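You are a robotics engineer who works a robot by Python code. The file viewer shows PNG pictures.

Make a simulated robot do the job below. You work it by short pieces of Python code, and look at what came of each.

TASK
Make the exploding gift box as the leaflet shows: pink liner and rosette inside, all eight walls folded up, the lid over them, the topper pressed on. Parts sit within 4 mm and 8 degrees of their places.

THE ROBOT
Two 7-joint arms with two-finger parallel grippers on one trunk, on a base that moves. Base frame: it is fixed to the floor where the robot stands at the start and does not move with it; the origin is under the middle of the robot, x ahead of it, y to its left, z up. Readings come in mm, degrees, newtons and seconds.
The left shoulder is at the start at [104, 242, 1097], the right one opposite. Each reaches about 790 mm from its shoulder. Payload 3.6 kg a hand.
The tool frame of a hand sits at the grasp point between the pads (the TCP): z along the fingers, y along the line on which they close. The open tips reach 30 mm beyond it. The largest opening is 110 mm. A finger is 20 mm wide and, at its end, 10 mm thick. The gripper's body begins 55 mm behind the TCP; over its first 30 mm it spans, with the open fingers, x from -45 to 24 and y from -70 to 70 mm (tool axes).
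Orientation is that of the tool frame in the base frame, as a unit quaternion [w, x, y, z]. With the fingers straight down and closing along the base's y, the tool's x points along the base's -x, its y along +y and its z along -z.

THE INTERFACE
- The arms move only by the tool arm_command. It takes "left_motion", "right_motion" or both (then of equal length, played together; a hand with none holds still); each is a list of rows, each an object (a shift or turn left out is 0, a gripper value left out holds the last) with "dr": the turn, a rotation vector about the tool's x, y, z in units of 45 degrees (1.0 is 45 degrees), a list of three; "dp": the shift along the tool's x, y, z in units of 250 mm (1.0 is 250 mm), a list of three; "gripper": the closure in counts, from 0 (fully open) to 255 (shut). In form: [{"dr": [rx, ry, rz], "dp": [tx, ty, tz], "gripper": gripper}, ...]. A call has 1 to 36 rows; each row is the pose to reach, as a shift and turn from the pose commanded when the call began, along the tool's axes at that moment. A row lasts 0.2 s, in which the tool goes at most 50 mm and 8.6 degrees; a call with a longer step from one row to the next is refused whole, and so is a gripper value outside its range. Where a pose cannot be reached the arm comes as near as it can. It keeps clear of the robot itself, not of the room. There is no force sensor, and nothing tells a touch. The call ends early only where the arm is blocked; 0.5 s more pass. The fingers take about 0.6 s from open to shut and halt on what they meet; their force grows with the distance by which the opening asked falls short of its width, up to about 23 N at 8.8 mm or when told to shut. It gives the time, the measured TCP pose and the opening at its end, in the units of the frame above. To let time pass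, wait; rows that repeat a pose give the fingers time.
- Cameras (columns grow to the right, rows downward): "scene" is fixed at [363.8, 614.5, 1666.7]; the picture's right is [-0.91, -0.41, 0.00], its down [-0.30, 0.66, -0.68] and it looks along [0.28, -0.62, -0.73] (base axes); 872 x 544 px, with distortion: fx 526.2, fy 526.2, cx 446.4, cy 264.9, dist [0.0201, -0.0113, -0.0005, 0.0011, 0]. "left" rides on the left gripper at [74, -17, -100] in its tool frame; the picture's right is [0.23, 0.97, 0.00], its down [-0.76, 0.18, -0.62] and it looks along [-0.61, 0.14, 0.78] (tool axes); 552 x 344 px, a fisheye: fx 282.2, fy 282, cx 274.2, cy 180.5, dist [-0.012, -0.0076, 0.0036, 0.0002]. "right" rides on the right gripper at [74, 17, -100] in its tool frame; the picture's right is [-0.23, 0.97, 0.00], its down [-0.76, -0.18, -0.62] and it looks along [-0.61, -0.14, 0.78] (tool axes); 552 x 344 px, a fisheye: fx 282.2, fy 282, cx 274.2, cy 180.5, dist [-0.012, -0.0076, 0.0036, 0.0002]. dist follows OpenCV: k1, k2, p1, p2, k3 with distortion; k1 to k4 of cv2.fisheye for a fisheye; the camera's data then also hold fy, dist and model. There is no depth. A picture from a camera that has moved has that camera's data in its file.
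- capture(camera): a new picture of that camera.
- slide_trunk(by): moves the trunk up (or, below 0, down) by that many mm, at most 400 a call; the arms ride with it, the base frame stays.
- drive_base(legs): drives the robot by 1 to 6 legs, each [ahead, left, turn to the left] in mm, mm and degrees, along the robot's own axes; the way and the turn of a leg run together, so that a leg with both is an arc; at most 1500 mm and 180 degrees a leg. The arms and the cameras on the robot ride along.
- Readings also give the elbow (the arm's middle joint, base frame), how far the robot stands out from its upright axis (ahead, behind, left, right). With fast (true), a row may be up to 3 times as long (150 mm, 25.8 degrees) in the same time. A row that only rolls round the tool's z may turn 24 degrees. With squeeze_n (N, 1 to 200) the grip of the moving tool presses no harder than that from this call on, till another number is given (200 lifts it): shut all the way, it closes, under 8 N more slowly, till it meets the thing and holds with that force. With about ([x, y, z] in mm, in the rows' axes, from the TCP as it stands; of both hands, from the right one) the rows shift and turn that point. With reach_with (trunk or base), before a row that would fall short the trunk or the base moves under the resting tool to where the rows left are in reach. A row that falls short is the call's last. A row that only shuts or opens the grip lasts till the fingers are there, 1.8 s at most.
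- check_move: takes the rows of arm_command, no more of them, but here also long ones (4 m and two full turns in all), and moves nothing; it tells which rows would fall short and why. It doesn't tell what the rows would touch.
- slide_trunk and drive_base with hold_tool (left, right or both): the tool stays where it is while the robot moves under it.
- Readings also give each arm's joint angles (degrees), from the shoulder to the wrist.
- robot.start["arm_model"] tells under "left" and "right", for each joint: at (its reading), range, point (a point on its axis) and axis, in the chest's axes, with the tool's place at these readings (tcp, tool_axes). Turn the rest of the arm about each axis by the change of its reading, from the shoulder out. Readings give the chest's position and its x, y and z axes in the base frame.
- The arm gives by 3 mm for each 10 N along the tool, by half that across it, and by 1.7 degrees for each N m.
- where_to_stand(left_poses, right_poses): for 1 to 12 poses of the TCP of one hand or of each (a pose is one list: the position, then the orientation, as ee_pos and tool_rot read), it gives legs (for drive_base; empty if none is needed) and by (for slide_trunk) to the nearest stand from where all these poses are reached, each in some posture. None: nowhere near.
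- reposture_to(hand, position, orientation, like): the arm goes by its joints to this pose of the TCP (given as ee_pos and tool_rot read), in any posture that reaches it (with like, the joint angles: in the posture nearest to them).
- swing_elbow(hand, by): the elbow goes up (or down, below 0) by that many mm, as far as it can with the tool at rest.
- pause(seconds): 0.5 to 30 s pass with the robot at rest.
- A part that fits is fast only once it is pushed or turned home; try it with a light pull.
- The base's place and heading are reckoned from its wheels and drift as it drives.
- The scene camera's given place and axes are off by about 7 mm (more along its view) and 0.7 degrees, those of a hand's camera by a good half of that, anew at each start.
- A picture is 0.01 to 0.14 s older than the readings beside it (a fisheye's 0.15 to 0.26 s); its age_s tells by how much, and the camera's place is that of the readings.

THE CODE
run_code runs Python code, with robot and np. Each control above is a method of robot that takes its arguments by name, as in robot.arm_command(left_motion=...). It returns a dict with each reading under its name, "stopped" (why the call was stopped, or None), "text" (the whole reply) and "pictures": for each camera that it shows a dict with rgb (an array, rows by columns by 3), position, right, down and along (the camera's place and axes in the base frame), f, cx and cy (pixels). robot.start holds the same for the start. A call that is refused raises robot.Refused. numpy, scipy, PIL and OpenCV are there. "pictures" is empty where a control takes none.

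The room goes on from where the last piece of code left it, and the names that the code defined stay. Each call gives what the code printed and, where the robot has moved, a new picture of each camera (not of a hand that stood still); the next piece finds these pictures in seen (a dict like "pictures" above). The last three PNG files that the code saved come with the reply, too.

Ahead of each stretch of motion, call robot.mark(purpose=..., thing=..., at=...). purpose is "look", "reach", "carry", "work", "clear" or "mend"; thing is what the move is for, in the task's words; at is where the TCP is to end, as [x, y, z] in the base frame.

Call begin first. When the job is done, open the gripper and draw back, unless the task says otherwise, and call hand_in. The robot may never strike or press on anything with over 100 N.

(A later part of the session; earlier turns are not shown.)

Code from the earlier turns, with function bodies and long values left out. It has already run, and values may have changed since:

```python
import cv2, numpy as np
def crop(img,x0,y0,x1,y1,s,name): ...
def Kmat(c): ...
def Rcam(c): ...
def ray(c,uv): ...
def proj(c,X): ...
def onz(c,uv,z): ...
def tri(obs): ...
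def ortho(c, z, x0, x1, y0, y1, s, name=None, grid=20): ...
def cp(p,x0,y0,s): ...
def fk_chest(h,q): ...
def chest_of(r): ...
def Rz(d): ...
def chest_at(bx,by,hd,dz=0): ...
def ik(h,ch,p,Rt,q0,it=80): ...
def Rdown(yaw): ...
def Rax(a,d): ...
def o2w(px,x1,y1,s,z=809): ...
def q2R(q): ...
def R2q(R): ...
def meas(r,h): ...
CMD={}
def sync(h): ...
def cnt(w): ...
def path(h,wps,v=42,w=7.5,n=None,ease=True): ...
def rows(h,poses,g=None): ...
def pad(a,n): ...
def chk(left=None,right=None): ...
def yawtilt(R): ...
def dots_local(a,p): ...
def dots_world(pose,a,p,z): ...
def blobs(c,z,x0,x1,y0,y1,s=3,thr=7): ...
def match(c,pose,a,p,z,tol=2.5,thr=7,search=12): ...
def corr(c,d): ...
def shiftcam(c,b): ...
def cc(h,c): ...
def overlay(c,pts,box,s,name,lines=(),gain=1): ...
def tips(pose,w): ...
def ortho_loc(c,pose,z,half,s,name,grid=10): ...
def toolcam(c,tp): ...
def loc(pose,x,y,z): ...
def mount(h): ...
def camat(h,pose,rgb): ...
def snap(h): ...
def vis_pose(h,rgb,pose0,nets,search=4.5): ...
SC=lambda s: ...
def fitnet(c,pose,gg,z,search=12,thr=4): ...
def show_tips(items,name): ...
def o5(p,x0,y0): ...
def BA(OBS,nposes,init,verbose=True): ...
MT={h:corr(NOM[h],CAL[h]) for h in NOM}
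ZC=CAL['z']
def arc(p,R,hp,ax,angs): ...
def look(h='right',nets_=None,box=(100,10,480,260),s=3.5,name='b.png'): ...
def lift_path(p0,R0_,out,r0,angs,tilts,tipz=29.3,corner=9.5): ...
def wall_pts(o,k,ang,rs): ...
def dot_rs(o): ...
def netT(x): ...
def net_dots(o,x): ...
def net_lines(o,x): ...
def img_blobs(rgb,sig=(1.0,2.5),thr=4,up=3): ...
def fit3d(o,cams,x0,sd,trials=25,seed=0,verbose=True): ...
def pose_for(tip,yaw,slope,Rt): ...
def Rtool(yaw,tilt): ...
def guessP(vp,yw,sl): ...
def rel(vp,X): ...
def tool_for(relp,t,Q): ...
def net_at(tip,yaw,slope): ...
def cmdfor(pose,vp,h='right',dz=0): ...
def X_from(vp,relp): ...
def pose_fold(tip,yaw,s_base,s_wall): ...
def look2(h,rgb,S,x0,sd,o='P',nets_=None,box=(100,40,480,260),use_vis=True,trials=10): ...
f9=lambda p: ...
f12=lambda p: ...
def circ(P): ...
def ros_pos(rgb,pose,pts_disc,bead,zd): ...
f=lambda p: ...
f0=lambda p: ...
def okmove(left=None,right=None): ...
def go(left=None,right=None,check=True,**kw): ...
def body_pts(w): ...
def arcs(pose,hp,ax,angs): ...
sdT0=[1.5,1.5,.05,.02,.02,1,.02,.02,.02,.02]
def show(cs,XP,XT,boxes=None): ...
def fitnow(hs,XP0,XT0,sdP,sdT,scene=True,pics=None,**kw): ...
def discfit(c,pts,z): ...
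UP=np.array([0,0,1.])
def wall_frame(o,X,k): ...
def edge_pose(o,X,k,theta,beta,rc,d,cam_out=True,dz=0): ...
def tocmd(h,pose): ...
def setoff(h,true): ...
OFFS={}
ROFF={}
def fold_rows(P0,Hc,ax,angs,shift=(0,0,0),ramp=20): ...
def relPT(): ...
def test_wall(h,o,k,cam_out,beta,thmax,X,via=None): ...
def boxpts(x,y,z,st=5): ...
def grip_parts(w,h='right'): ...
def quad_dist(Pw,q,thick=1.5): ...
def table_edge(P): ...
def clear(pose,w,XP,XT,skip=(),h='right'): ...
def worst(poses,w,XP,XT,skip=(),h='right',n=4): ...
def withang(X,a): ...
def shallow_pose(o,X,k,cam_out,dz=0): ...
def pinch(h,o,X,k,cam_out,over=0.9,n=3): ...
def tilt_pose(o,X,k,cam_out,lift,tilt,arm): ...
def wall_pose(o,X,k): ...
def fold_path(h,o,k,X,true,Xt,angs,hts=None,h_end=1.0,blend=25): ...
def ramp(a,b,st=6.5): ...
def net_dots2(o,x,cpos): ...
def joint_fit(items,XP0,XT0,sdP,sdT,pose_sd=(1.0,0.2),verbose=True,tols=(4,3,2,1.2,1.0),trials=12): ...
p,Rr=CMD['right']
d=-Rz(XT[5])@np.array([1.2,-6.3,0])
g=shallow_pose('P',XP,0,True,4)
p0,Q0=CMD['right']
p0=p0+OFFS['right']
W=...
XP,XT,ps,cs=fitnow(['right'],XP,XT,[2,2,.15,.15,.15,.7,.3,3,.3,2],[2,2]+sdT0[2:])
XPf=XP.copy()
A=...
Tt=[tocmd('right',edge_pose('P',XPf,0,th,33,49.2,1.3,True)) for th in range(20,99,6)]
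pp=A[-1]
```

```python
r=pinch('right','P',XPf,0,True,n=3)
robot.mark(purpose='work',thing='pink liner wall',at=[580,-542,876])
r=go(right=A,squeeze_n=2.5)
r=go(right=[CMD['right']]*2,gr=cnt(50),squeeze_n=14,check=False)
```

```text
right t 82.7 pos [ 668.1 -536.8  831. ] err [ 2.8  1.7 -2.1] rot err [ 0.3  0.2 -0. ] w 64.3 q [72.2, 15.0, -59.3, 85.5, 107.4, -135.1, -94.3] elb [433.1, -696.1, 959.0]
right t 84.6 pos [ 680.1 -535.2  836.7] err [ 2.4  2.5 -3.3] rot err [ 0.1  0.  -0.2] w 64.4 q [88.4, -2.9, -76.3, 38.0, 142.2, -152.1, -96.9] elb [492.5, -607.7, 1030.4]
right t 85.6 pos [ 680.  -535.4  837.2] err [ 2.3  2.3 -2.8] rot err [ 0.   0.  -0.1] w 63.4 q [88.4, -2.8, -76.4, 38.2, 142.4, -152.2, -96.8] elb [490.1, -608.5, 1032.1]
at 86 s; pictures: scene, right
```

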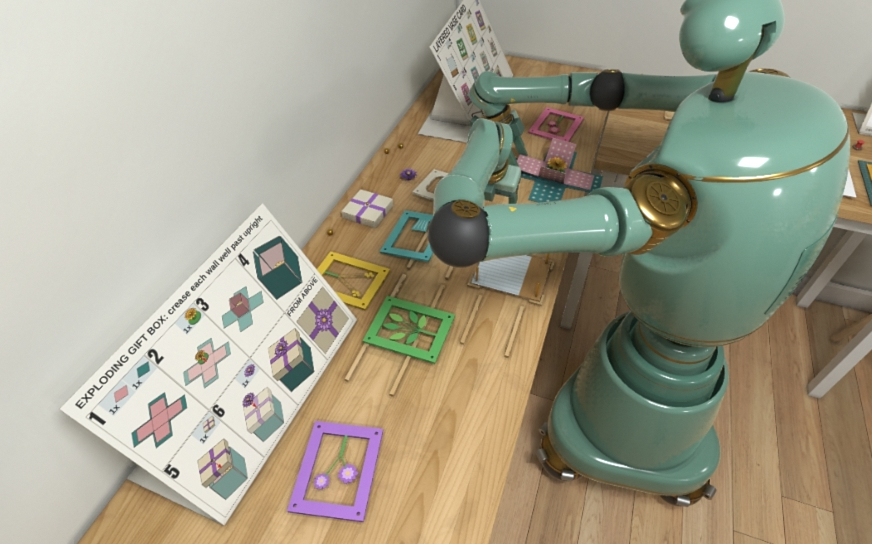

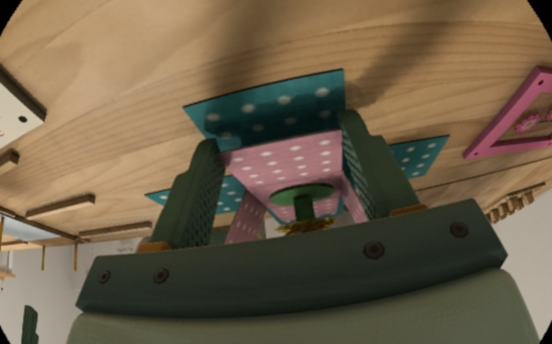

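```python
X0=XP.copy(); X0[4]=-4.3; X0[2]+=7.5; X0[9]=73
XP,XT,ps,cs=fitnow(['right'],X0,XT,[1.5,1.5,2,.5,1.5,.7,1,1,1,1],sdT0); relPT()
```

```text
P [574.4, -542.9, 809.1, -0.7, -5.5, 3.7, 1.4, 59.6, 3.7, 72.8] 
T [573.3, -542.1, 802.0, -0.0, -0.0, 3.8, 0.0, -0.0, 0.0, 0.0] 
hand corr [-0.12, -1.16, 0.09, -0.06, -0.07, -0.05] score 88.6 [[16, 7, 4, 3, 6, 6, 3, 7], [14, 4, 16, 13, 1, 15, 4, 0]]
right true [ 679.2 -535.8  838.3] [-176.43  -28.6    -1.99] true-cmd [ 1.5  2.  -1.7]
pink rel teal [ 1.1 -0.8  7.1] -0.0
at 86 s; pictures: b.png, a.png
```

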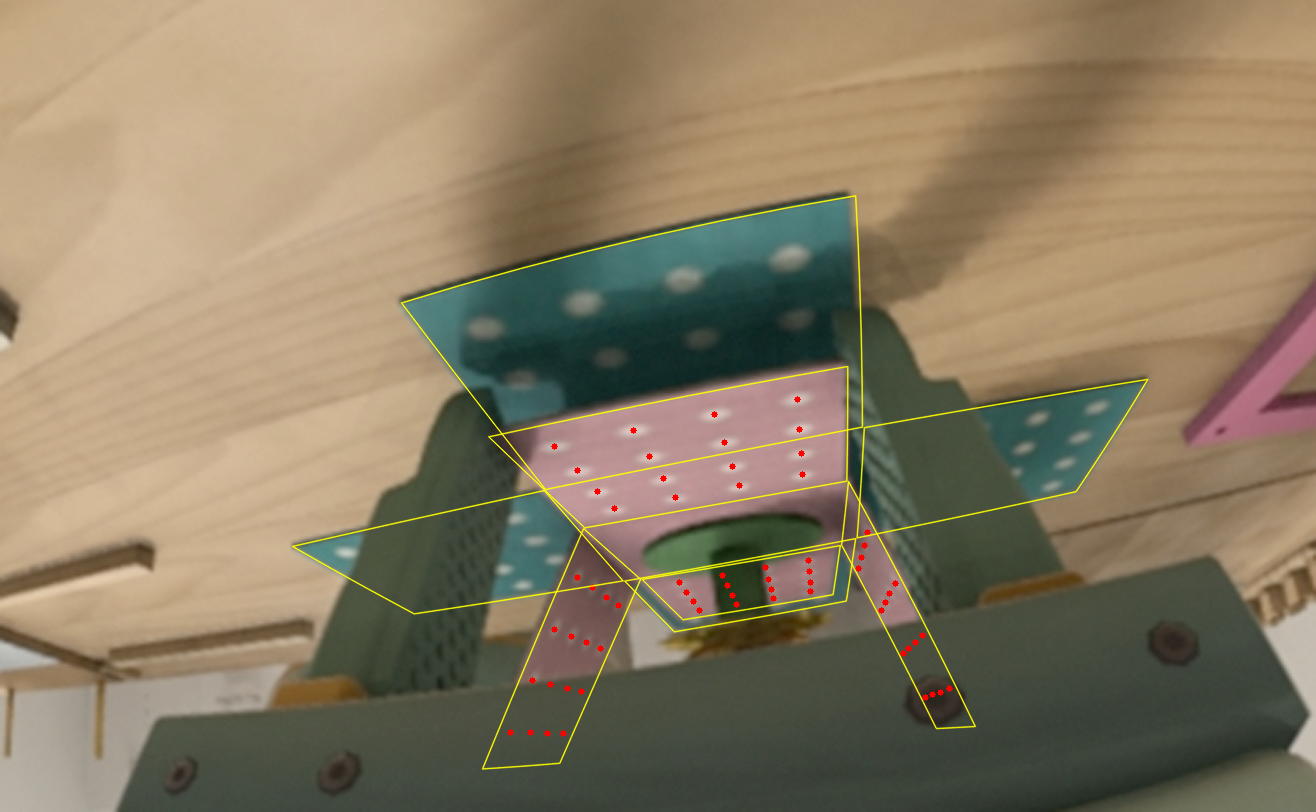

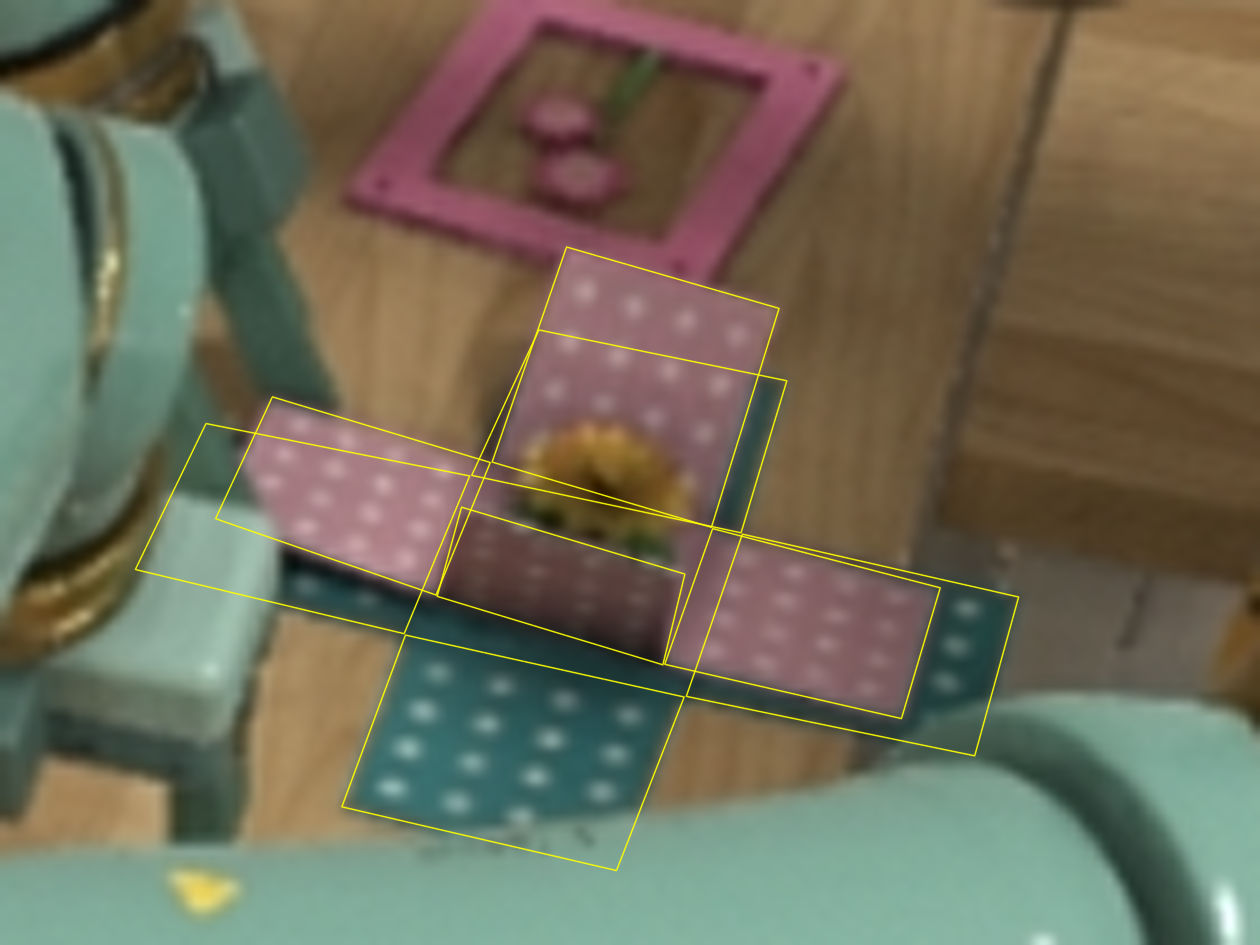

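```python
def ramp(a,b,st=5):
    n=int(np.ceil(abs(b-a)/st+2.6)); wt=np.ones(n)
    for i,v in enumerate((.3,.6,.85)): wt[i]=min(wt[i],v)
    for i,v in enumerate((.2,.45,.75)): wt[-1-i]=min(wt[-1-i],v)
    return list(a+(b-a)*np.cumsum(wt)/wt.sum())
setoff('right',ps[0])
Xt=XT.copy(); Xt[:2]+=Rz(XT[5])[:2,:2]@[1.5,0]
T_=fold_path('right','P',0,XP,ps[0],Xt,ramp(7,98),h_end=1.3)
print(len(T_),worst(T_[2::2],64,withang(XT+[0,0,1.5,0,0,0,0,0,0,0],[0,61,0,73]),XT,[('P',0)]))
r=go(right=[tocmd('right',q) for q in T_])
```

```text
off right [ 1.5  2.  -1.7] [-0.04 -0.05 -0.1 ]
21 [('finger-P3', (4.2, 9)), ('finger-table', (11.2, 0)), ('finger-P1', (17.0, 9)), ('body-P3', (21.2, 8))]
right t 90.4 pos [ 582.4 -541.9  873.1] err [ 2.   1.7 -3.7] rot err [ 0.1  0.  -0.1] w 50.1 q [41.7, 44.4, -60.3, 139.9, 21.4, -82.1, -99.3] elb [250.4, -786.3, 898.2]
at 90 s; pictures: scene, right
```

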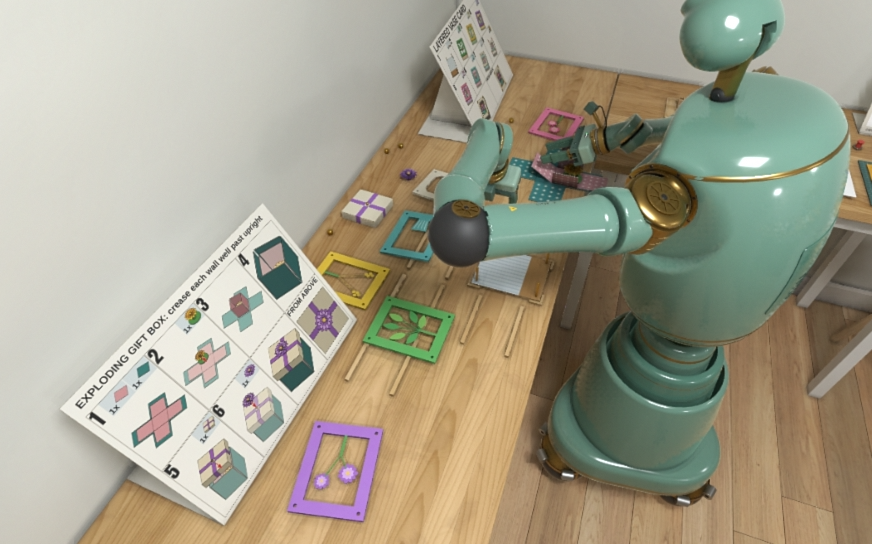

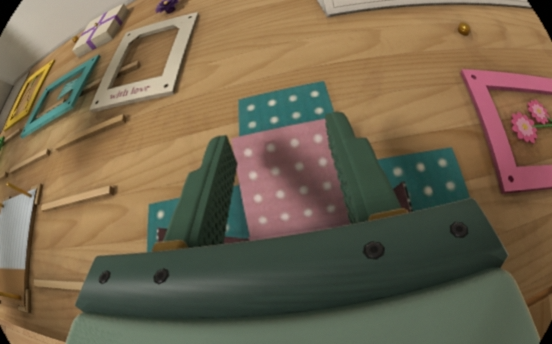

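```python
X0=withang(XT+[0,0,2,0,0,0,0,0,0,0],[95,61,1,73]); X0[4]=-1
XP,XT,ps,cs=fitnow(['right'],X0,XT,[2.5,2.5,1,.5,1.5,.7,3,1.5,1,1.5],[2.5,2.5]+sdT0[2:]); relPT()
```

```text
P [569.1, -542.0, 804.6, -0.5, 0.7, 3.9, 88.3, 63.1, -2.6, 75.0] 
T [573.7, -542.5, 802.0, -0.0, -0.0, 4.1, 0.0, -0.0, 0.0, 0.0] 
hand corr [-1.18, -1.18, 0.32, 0.01, -0.48, 0.02] score 46.0 [[4, 1, 0, 2, 8, 0, 0, 5], [0, 4, 8, 2, 10, 15, 1, 0]]
right true [ 580.5 -542.3  874.4] [-175.79   62.49    3.86] true-cmd [ 0.1  1.3 -2.4]
pink rel teal [-4.5  0.8  2.6] -0.2
at 90 s; pictures: b.png, a.png
```

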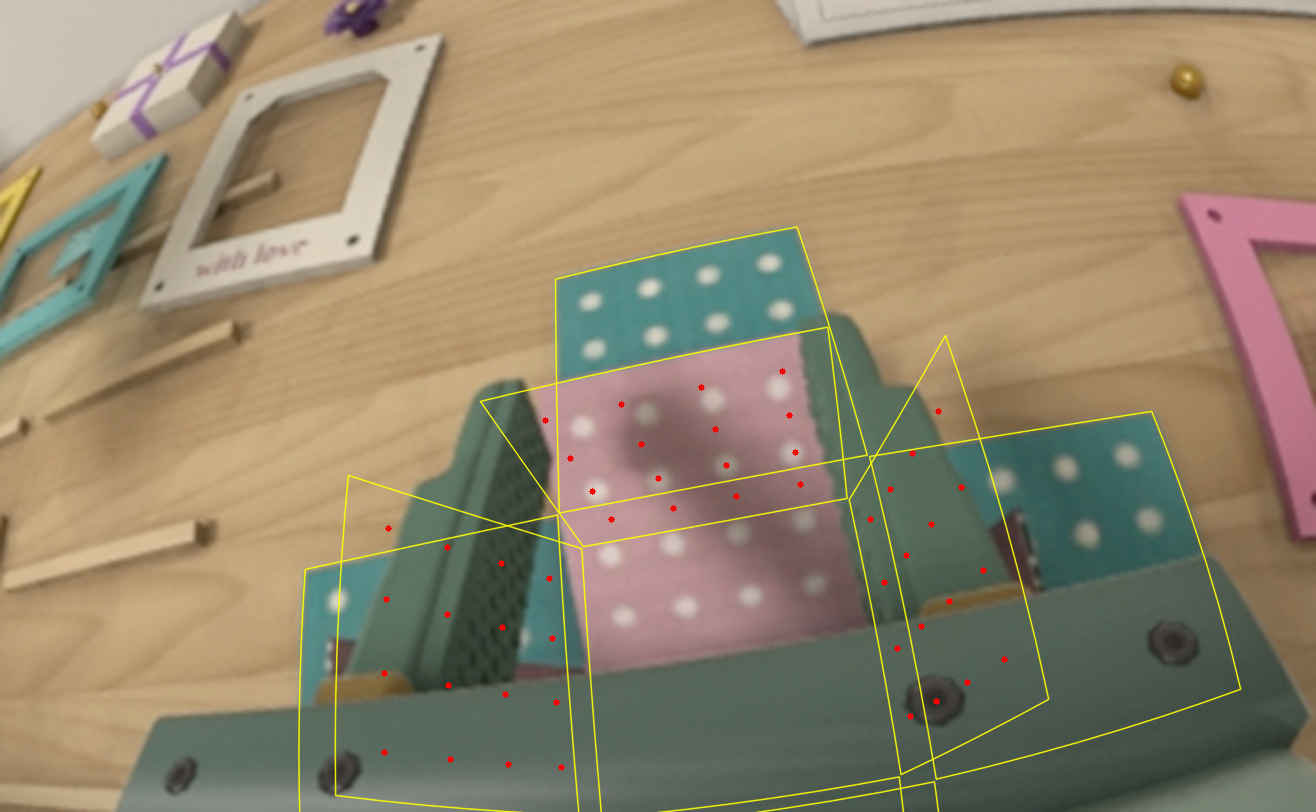

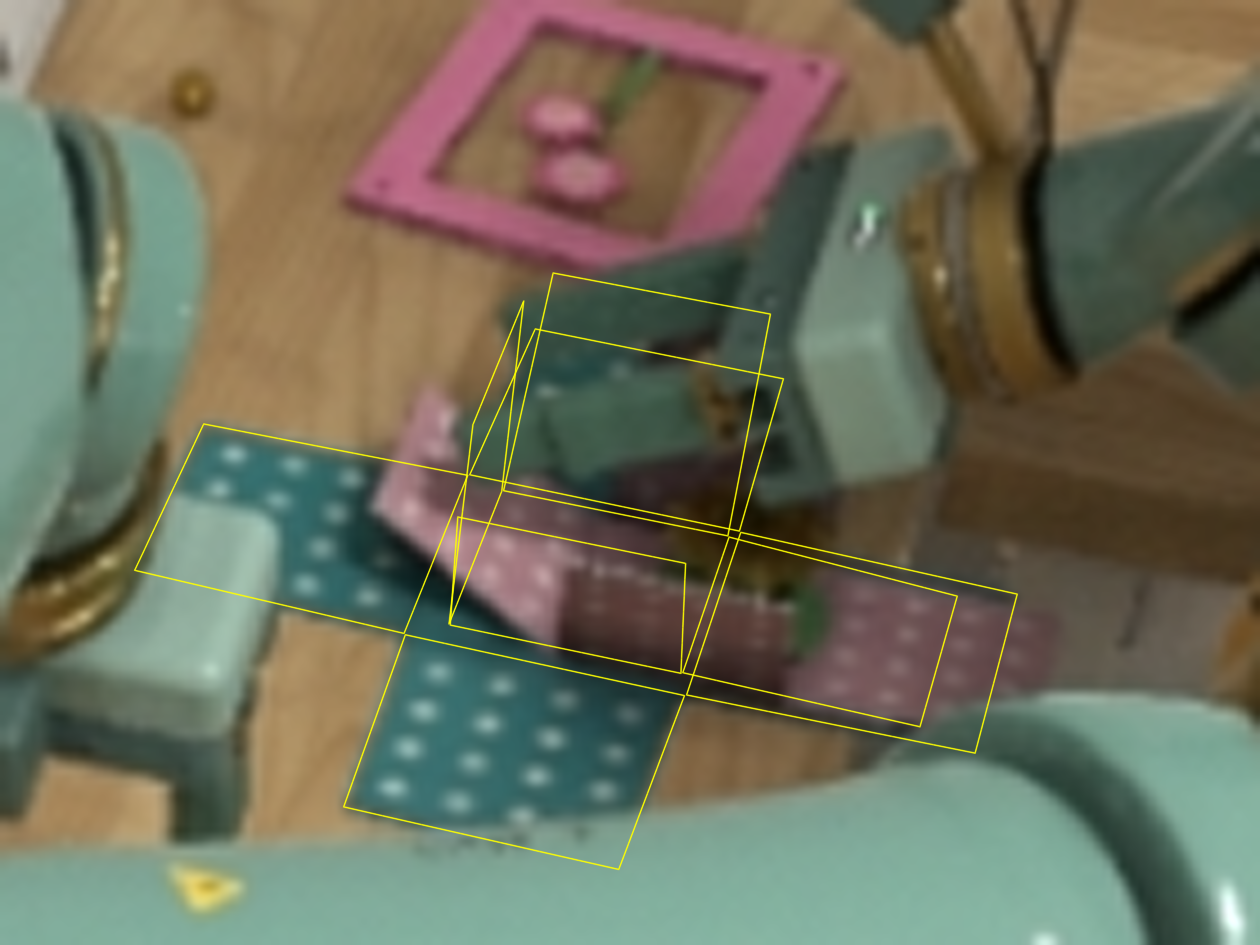

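```python
ct=MT['right']
def onx(uv,x):
    d=ray(ct,uv); t=(x-ct['position'][0])/d[:,0]; return ct['position']+d*t[:,None]
print('finger outline at w=79.8',onx([cp(p,150,80,5) for p in[(1019,148),(1085,135),(1110,148),(1185,258),(1245,262),(1345,400)]],9.5).round(1))
print(onx([cp(p,150,80,5) for p in[(250,307),(195,322),(120,468),(65,495),(5,620)]],9.5).round(1))
X0=withang(XT+[-38,0,1.5,0,0,0,0,0,0,0],[30,61,0,73])
Rm,Sm=seen['right'],seen['scene']
XP,XT,ps,cs=fitnow(['right'],X0,XT,[5,3,.5,.5,1,2,6,2,1,2],[1,1]+sdT0[2:],trials=30); relPT()
```

```text
finger outline at w=79.8 [[  9.5  40.8  29.2]
 [  9.5  48.   29.6]
 [  9.5  49.5  25.8]
 [  9.5  49.5   3. ]
 [  9.5  54.3   0.8]
 [  9.5  54.7 -20.1]]
[[  9.5 -41.3  29.6]
 [  9.5 -48.   29.3]
 [  9.5 -48.8   3.1]
 [  9.5 -54.2   0.6]
 [  9.5 -54.4 -16.8]]
P [538.1, -543.0, 803.4, -1.2, 0.7, 3.7, 31.6, 65.2, 0.4, 69.6] 
T [573.9, -542.5, 802.0, -0.0, -0.0, 4.3, 0.0, -0.0, 0.0, 0.0] 
hand corr [0.16, -0.53, 0.4, -0.19, -0.03, -0.07] score 70.9 [[16, 1, 0, 2, 8, 1, 0, 5], [9, 3, 14, 1, 10, 15, 0, 2]]
right true [ 581.9 -541.6  874.5] [-175.88   62.06    3.69] true-cmd [ 1.5  1.9 -2.3]
pink rel teal [-35.7   2.2   1.4] -0.6
at 90 s; pictures: b.png, a.png
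```

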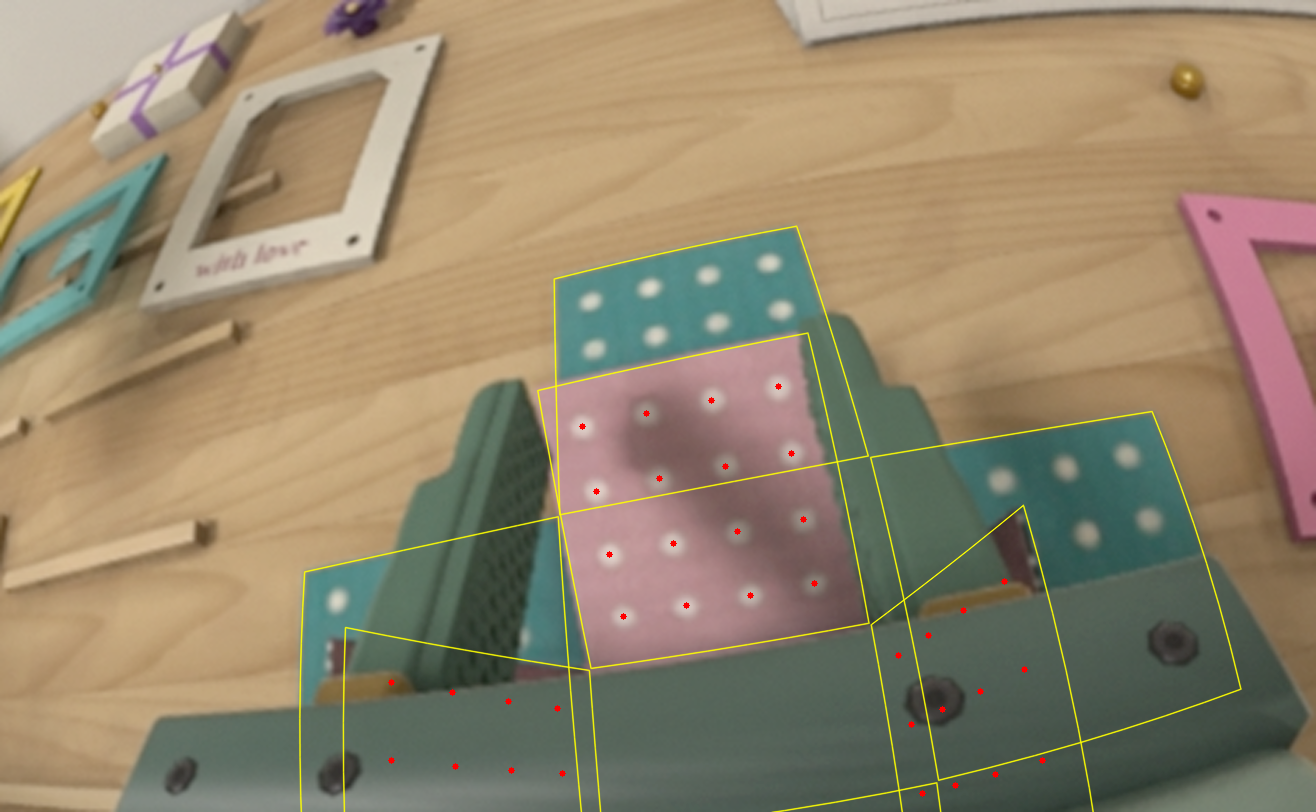

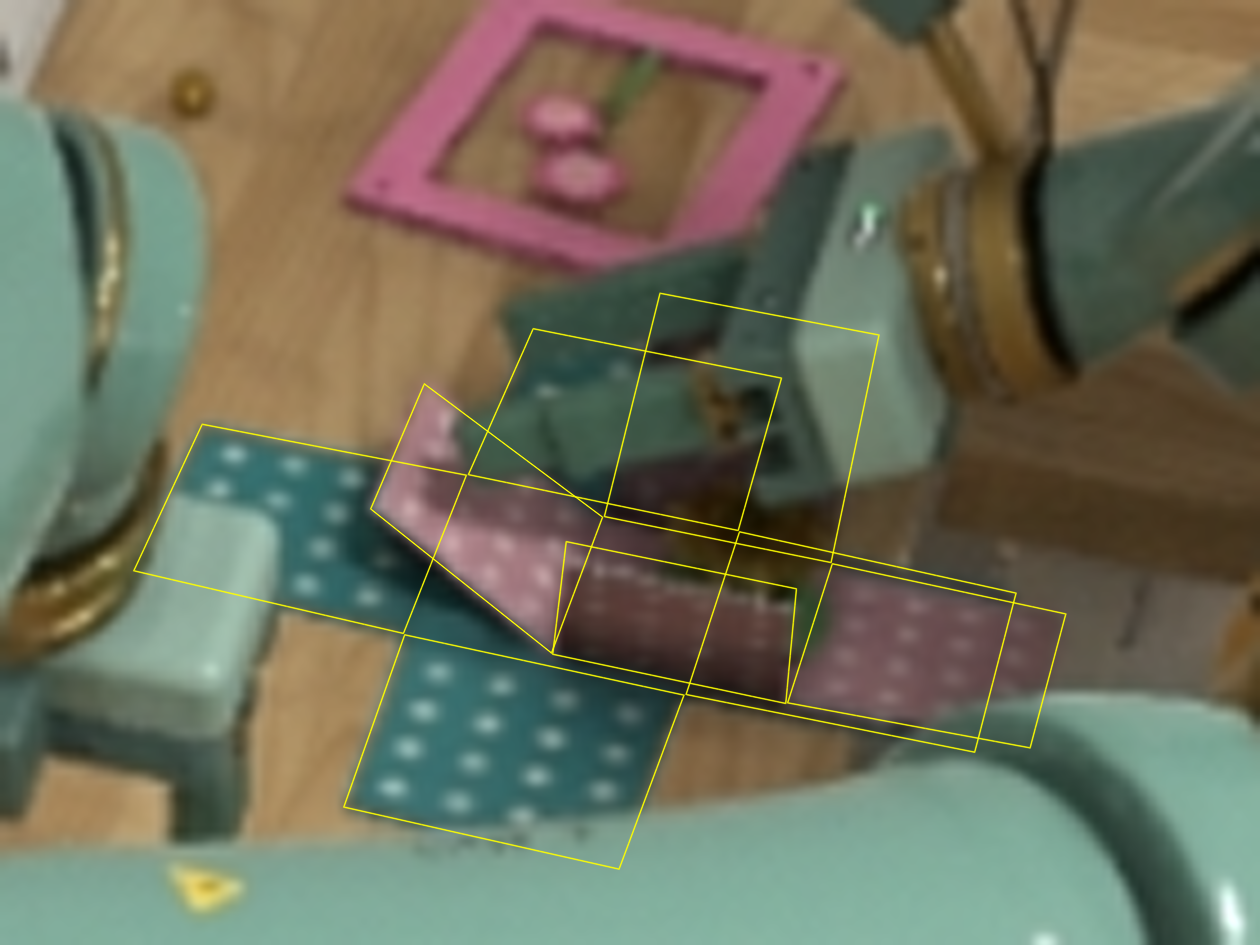

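```python
setoff('right',ps[0]); XP=withang(XP,[31,62,0,72])
g=edge_pose('P',XP,0,31,52,47,3,True); print(g[0],yawtilt(g[1]))
mid=[(ps[0][0]+[4,0,12],Rax(np.cross(UP,Rz(XP[5])[:,0]),18)@ps[0][1]),edge_pose('P',XP,0,48,40,56,-3,True),g]
A=path('right',[tocmd('right',w) for w in mid],v=30,w=7.5); print(len(A),worst([(p+OFFS['right'],R) for p,R in A[3:]],74,XP,XT,n=5))
robot.mark(purpose='mend',thing='pink liner wall',at=[float(x) for x in g[0]])
r=go(right=A+[A[-1]],gr=cnt(75))
```

```text
off right [ 1.5  1.9 -2.3] [-0.06 -0.01 -0.17]
[ 633.43456713 -536.78347224  849.06443258] [-176.29  -20.95   -1.33]
13 [('finger-P0', (4.5, 8)), ('finger-table', (15.9, 9)), ('finger-P3', (17.2, 0)), ('finger-P1', (24.3, 0)), ('body-P3', (45.8, 0))]
right t 93.5 pos [ 633.3 -538.1  849.5] err [ 1.3  0.6 -1.9] rot err [ 0.2 -0.  -0.1] w 75.1 q [87.1, 14.3, -78.6, 74.4, 140.4, -140.6, -87.2] elb [462.7, -697.3, 1022.5]
at 94 s; pictures: scene, right
```

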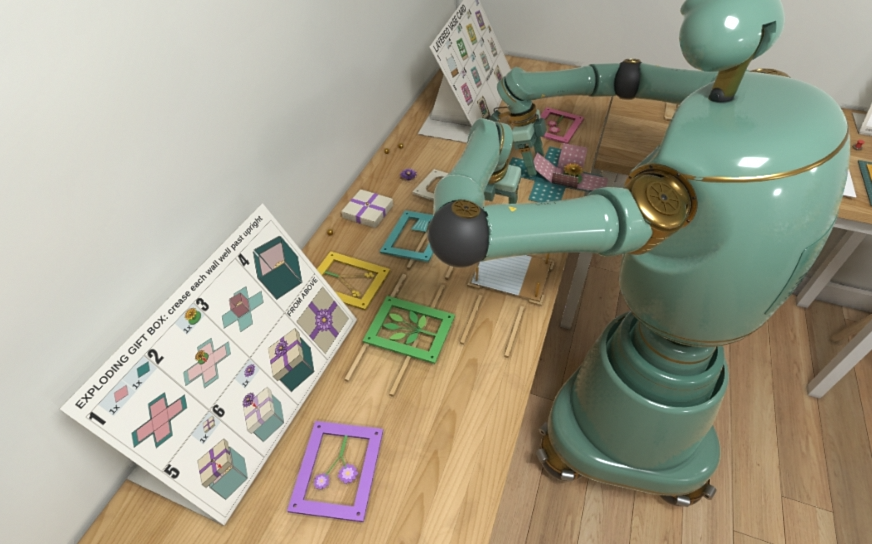

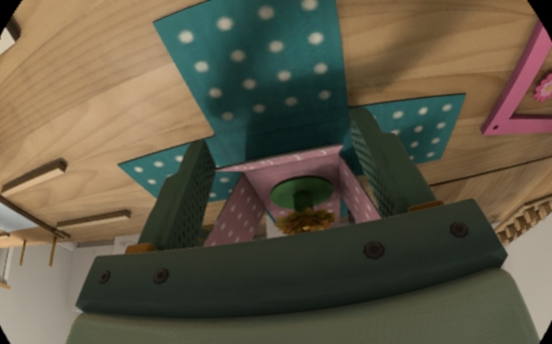

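```python
XP,XT,ps,cs=fitnow(['right'],XP,XT,[1.5,1.5,.3,.4,.4,1,2,2,1,2],[1,1]+sdT0[2:]); relPT()
print('want',edge_pose('P',XP,0,XP[6],52,47,3,True)[0])
```

```text
P [538.1, -543.6, 802.4, -0.2, 0.2, 4.1, 33.0, 59.6, 1.9, 72.5] 
T [573.9, -542.7, 802.0, -0.0, -0.0, 4.3, 0.0, -0.0, 0.0, 0.0] 
hand corr [0.41, 0.83, -0.66, -0.3, -0.0, 0.36] score 93.9 [[0, 12, 3, 9, 11, 6, 0, 10], [13, 4, 14, 13, 6, 15, 0, 7]]
right true [ 633.  -536.5  849.8] [-175.84  -20.93   -1.55] true-cmd [ 1.   2.3 -1.6]
pink rel teal [-35.8   1.9   0.4] -0.1
want [ 631.65668657 -536.79447319  851.20346945]
at 94 s; pictures: b.png, a.png
```

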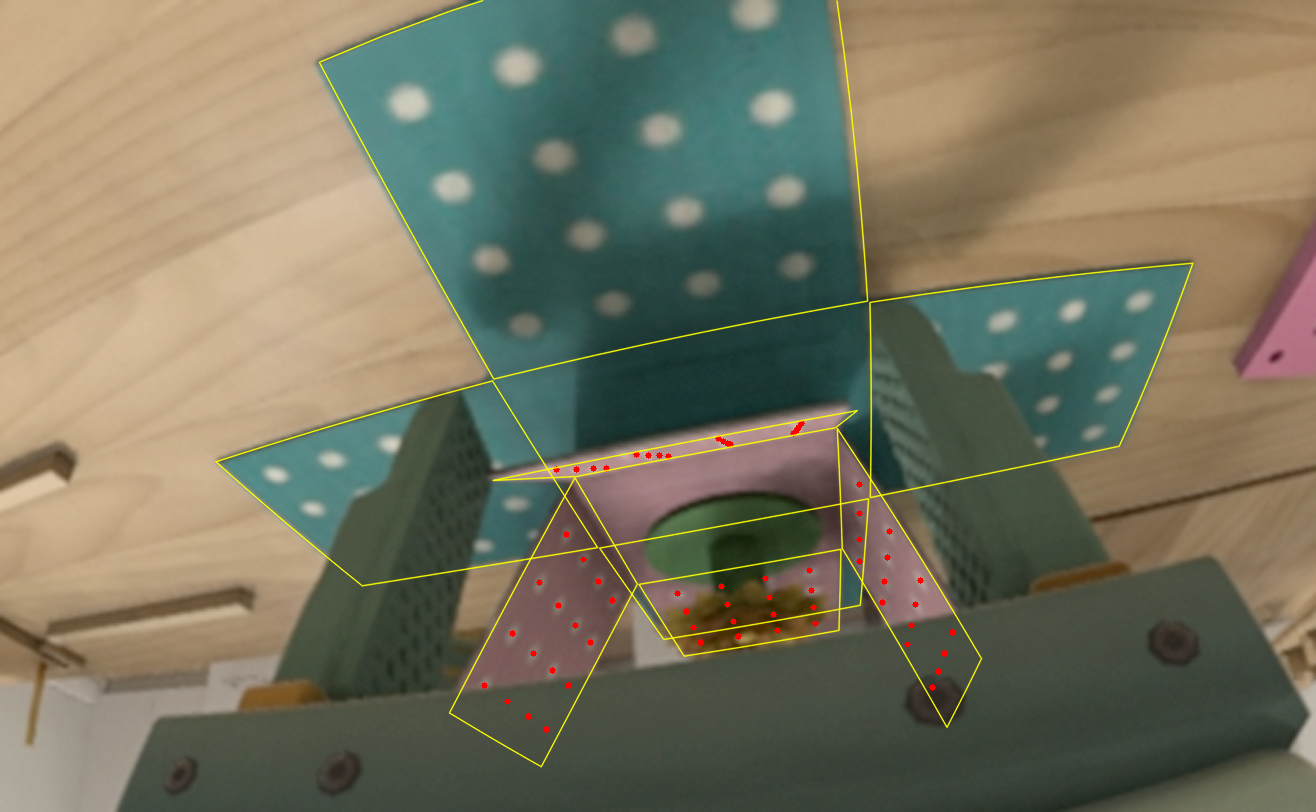

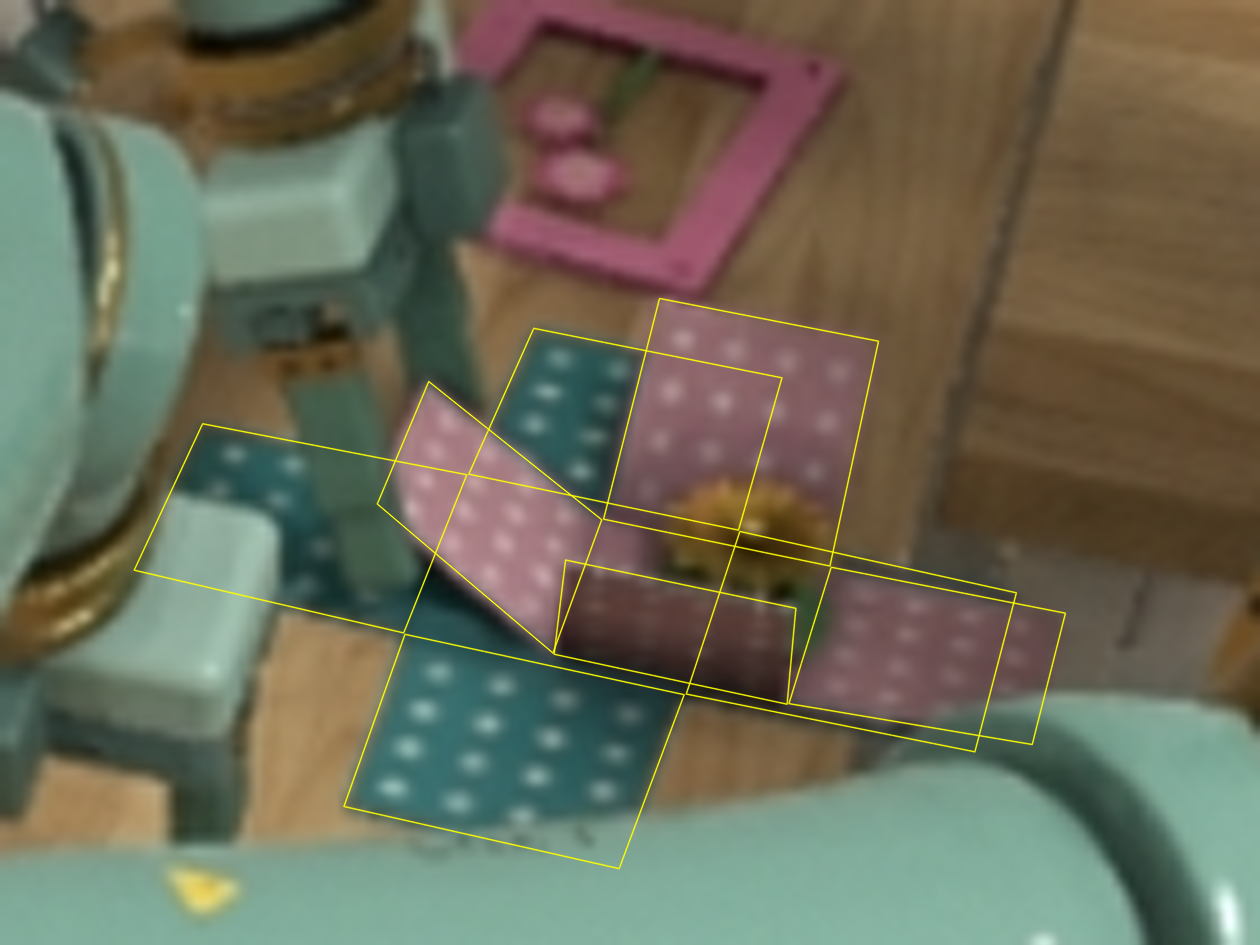

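```python
def ros_rel(rc): 
    d=Rz(-XP[5])[:2,:2]@(np.array(rc[:2])-XP[:2]); print('rosette rel pink',d.round(1)); return d
ros_rel(discfit(cs[0],[cp(p,40,0,2.8) for p in[(646,545),(668,515),(705,498),(750,492),(795,498),(819,520)]],ZC+2))
ros_rel(onz(cs[1],[cp((752,525),490,110,9)],ZC+1.5+31)[0])
setoff('right',ps[0])
XP[2]=ZC+1.5
r=go(right=[CMD['right']]*3,gr=cnt(48),squeeze_n=200,check=False)
X1=XP.copy(); X1[6]=32
T0=fold_path('right','P',0,X1,ps[0],X1,[32.01],h_end=0,blend=1e-3)[0]
d=np.r_[XT[:2]-XP[:2],0]; d[:2]+=Rz(XT[5])[:2,:2]@[1.0,0]
A=[(ps[0][0]+d*f+UP*z,ps[0][1]) for f,z in[(0.03,2),(0.2,3),(0.5,3),(0.8,3),(0.96,2.5),(1,2)]]
X2=X1.copy(); X2[:3]+=d+UP*2
T_=fold_path('right','P',0,X2,A[-1],X2-np.r_[UP*2,np.zeros(7)],ramp(32,62),h_end=1.8)
r=go(right=[tocmd('right',q) for q in A+T_])
```

```text
rosette rel pink [-12.5  -1.1]
rosette rel pink [-11.3  -1.5]
off right [ 1.   2.3 -1.6] [-0.12 -0.03  0.28]
right t 94.5 pos [ 634.4 -537.9  849.2] err [ 2.4  0.8 -2.2] rot err [ 0.2 -0.  -0.1] w 63.5 q [87.2, 14.2, -78.6, 74.4, 140.4, -140.6, -87.1] elb [463.0, -698.0, 1022.6]
right t 97.8 pos [ 639.  -539.4  875.5] err [ 1.7  0.9 -2.1] rot err [ 0.  -0.  -0.1] w 63.5 q [78.7, 25.6, -66.5, 103.7, 107.2, -124.2, -89.7] elb [413.2, -746.1, 990.4]
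at 98 s; pictures: scene, right
```

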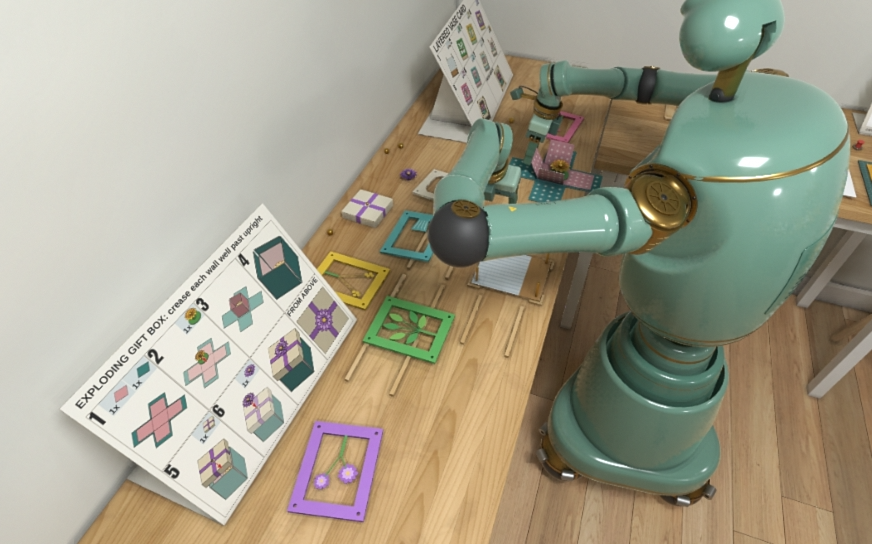

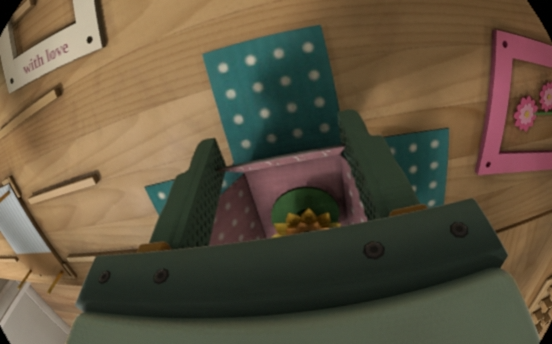

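```python
X0=withang(XT+[1,0,2.3,0,0,0,0,0,0,0],[61,61,1,72]); X0[4]=-1.2
XP,XT,ps,cs=fitnow(['right'],X0,XT,[2.5,2.5,1,.5,1.5,.7,3,1.5,1,1.5],[2.5,2.5]+sdT0[2:]); relPT()
def grip_state(o,X,k,true,cam_out):
    H,Q=wall_pose(o,X,k); C=Q.T@(true[0]+true[1]@np.array([-9.5 if cam_out else 9.5,0,29.3])-H); z=Q.T@true[1][:,2]
    print('corner r,s,n',C.round(1),'beta',np.degrees(np.arctan2(-z[0],-z[2])).round(1),'hinge height',(H[2]-ZC-(1.5 if o=='P' else 0)).round(1))
grip_state('P',XP,0,ps[0],True)
```

```text
P [574.6, -543.1, 803.5, -1.0, -1.9, 3.9, 59.6, 60.4, 2.7, 72.6] 
T [574.0, -542.5, 802.0, -0.0, -0.0, 4.1, 0.0, -0.0, 0.0, 0.0] 
hand corr [0.27, -0.0, -1.18, -0.02, 0.14, -0.08] score 80.8 [[0, 8, 0, 5, 15, 1, 0, 7], [10, 4, 16, 13, 6, 15, 4, 0]]
right true [ 638.6 -538.6  875.3] [-176.26    9.01    0.84] true-cmd [ 1.2  1.7 -2.3]
pink rel teal [ 0.5 -0.7  1.5] -0.2
corner r,s,n [47.3 -0.4 -2.9] beta 52.4 hinge height 1.2
at 98 s; pictures: b.png, a.png
```

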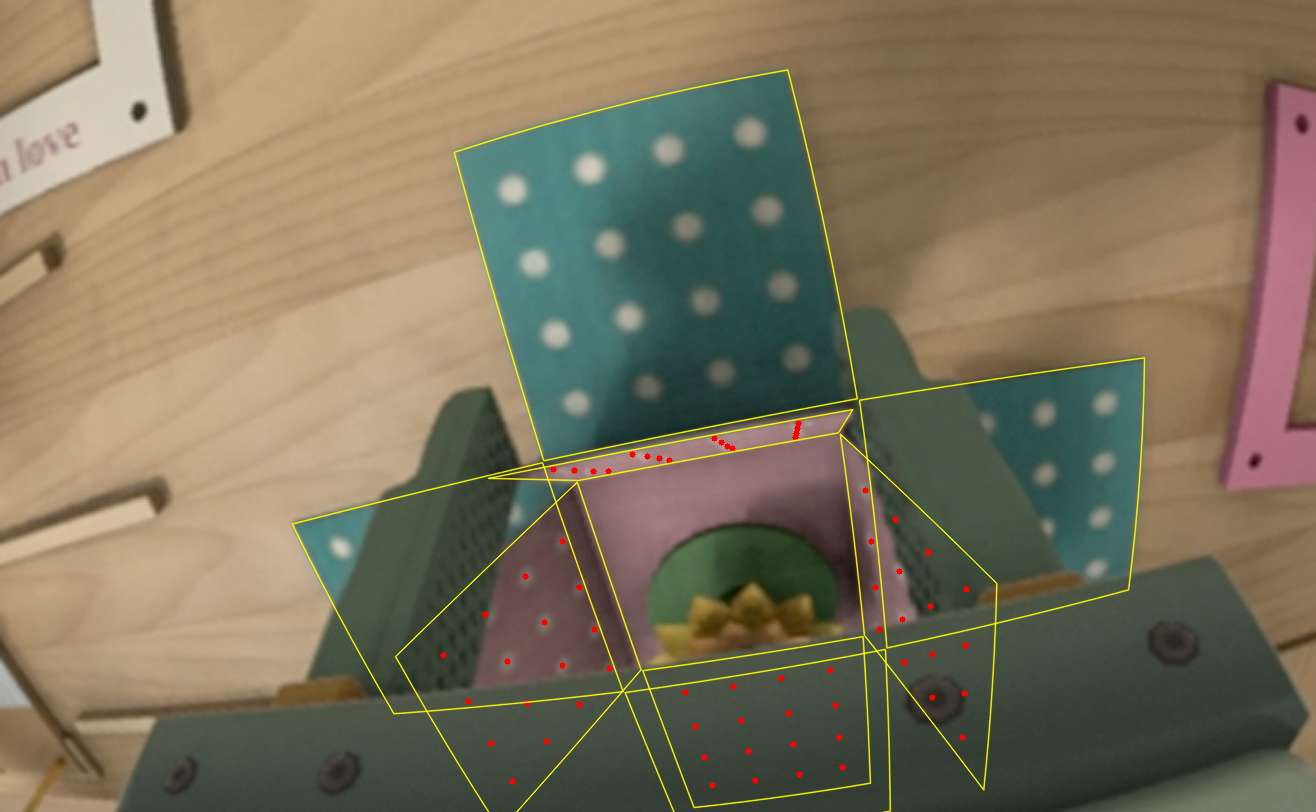

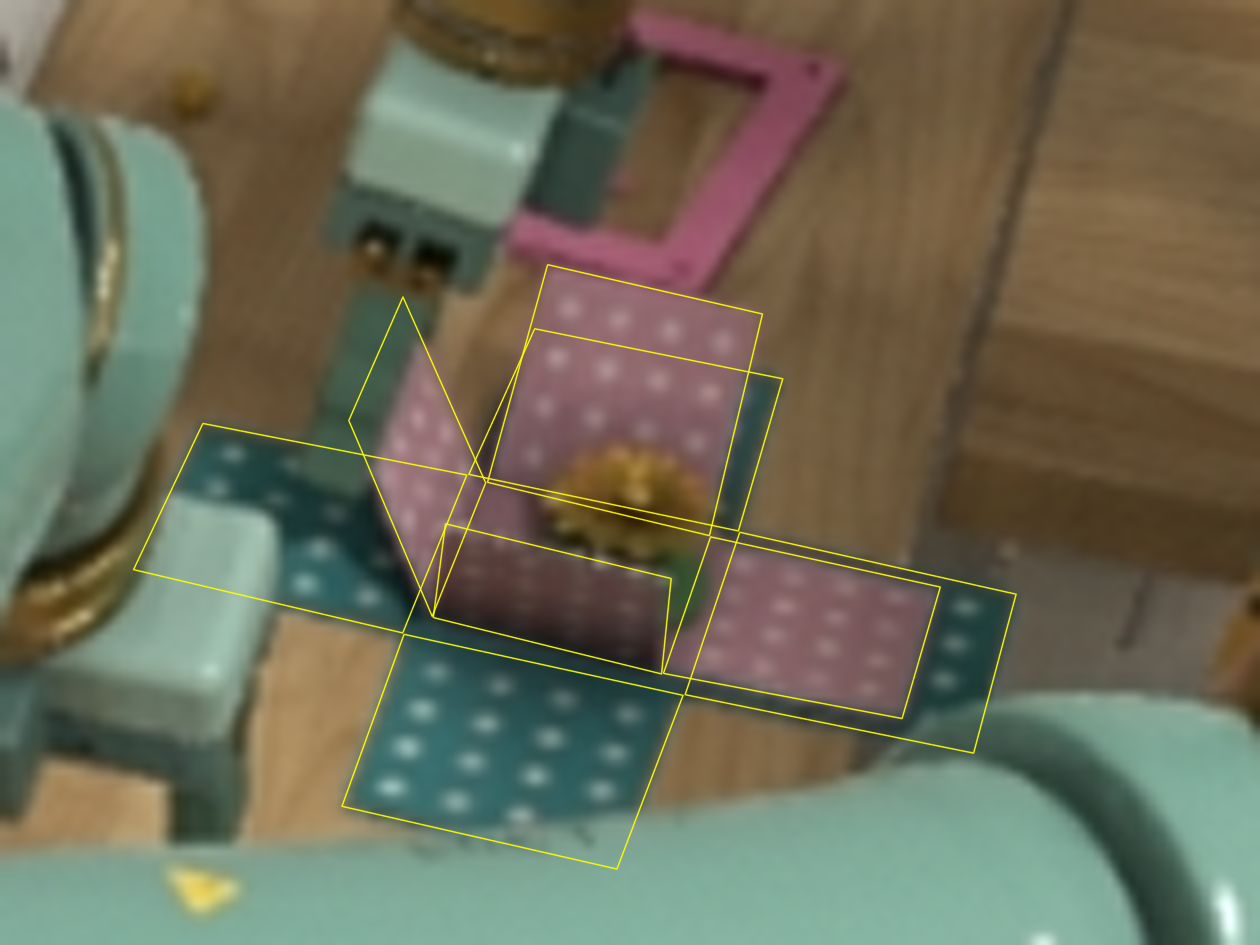

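```python
import inspect
print(CMD['right'], OFFS, ROFF)
print('XP',np.round(XP,1)); print('XT',np.round(XT,1))
from PIL import Image
for k in seen: print(k, seen[k]['rgb'].shape)
Image.fromarray(seen['scene']['rgb']).save('a.png')
Image.fromarray(seen['right']['rgb']).resize((1380,860),Image.LANCZOS).save('b.png')
```

```text
(array([ 637.32640352, -540.31230033,  877.61737953]), array([[ 0.9849386 ,  0.06910067,  0.15849624],
       [ 0.06747484, -0.99759865,  0.01562288],
       [ 0.15919518, -0.00469307, -0.98723597]])) {'right': array([ 1.03927178,  2.25343587, -1.5546427 ]), 'left': array([0.5, 0. , 1.3])} {'right': array([-0.12125322, -0.02877249,  0.28478418]), 'left': array([0., 0., 0.])}
XP [ 574.6 -543.1  803.5   -1.    -1.9    3.9   59.6   60.4    2.7   72.6]
XT [ 574.  -542.5  802.    -0.    -0.     4.1    0.    -0.     0.     0. ]
scene (544, 872, 3)
right (344, 552, 3)
left (344, 552, 3)
at 98 s; pictures: a.png, b.png
```

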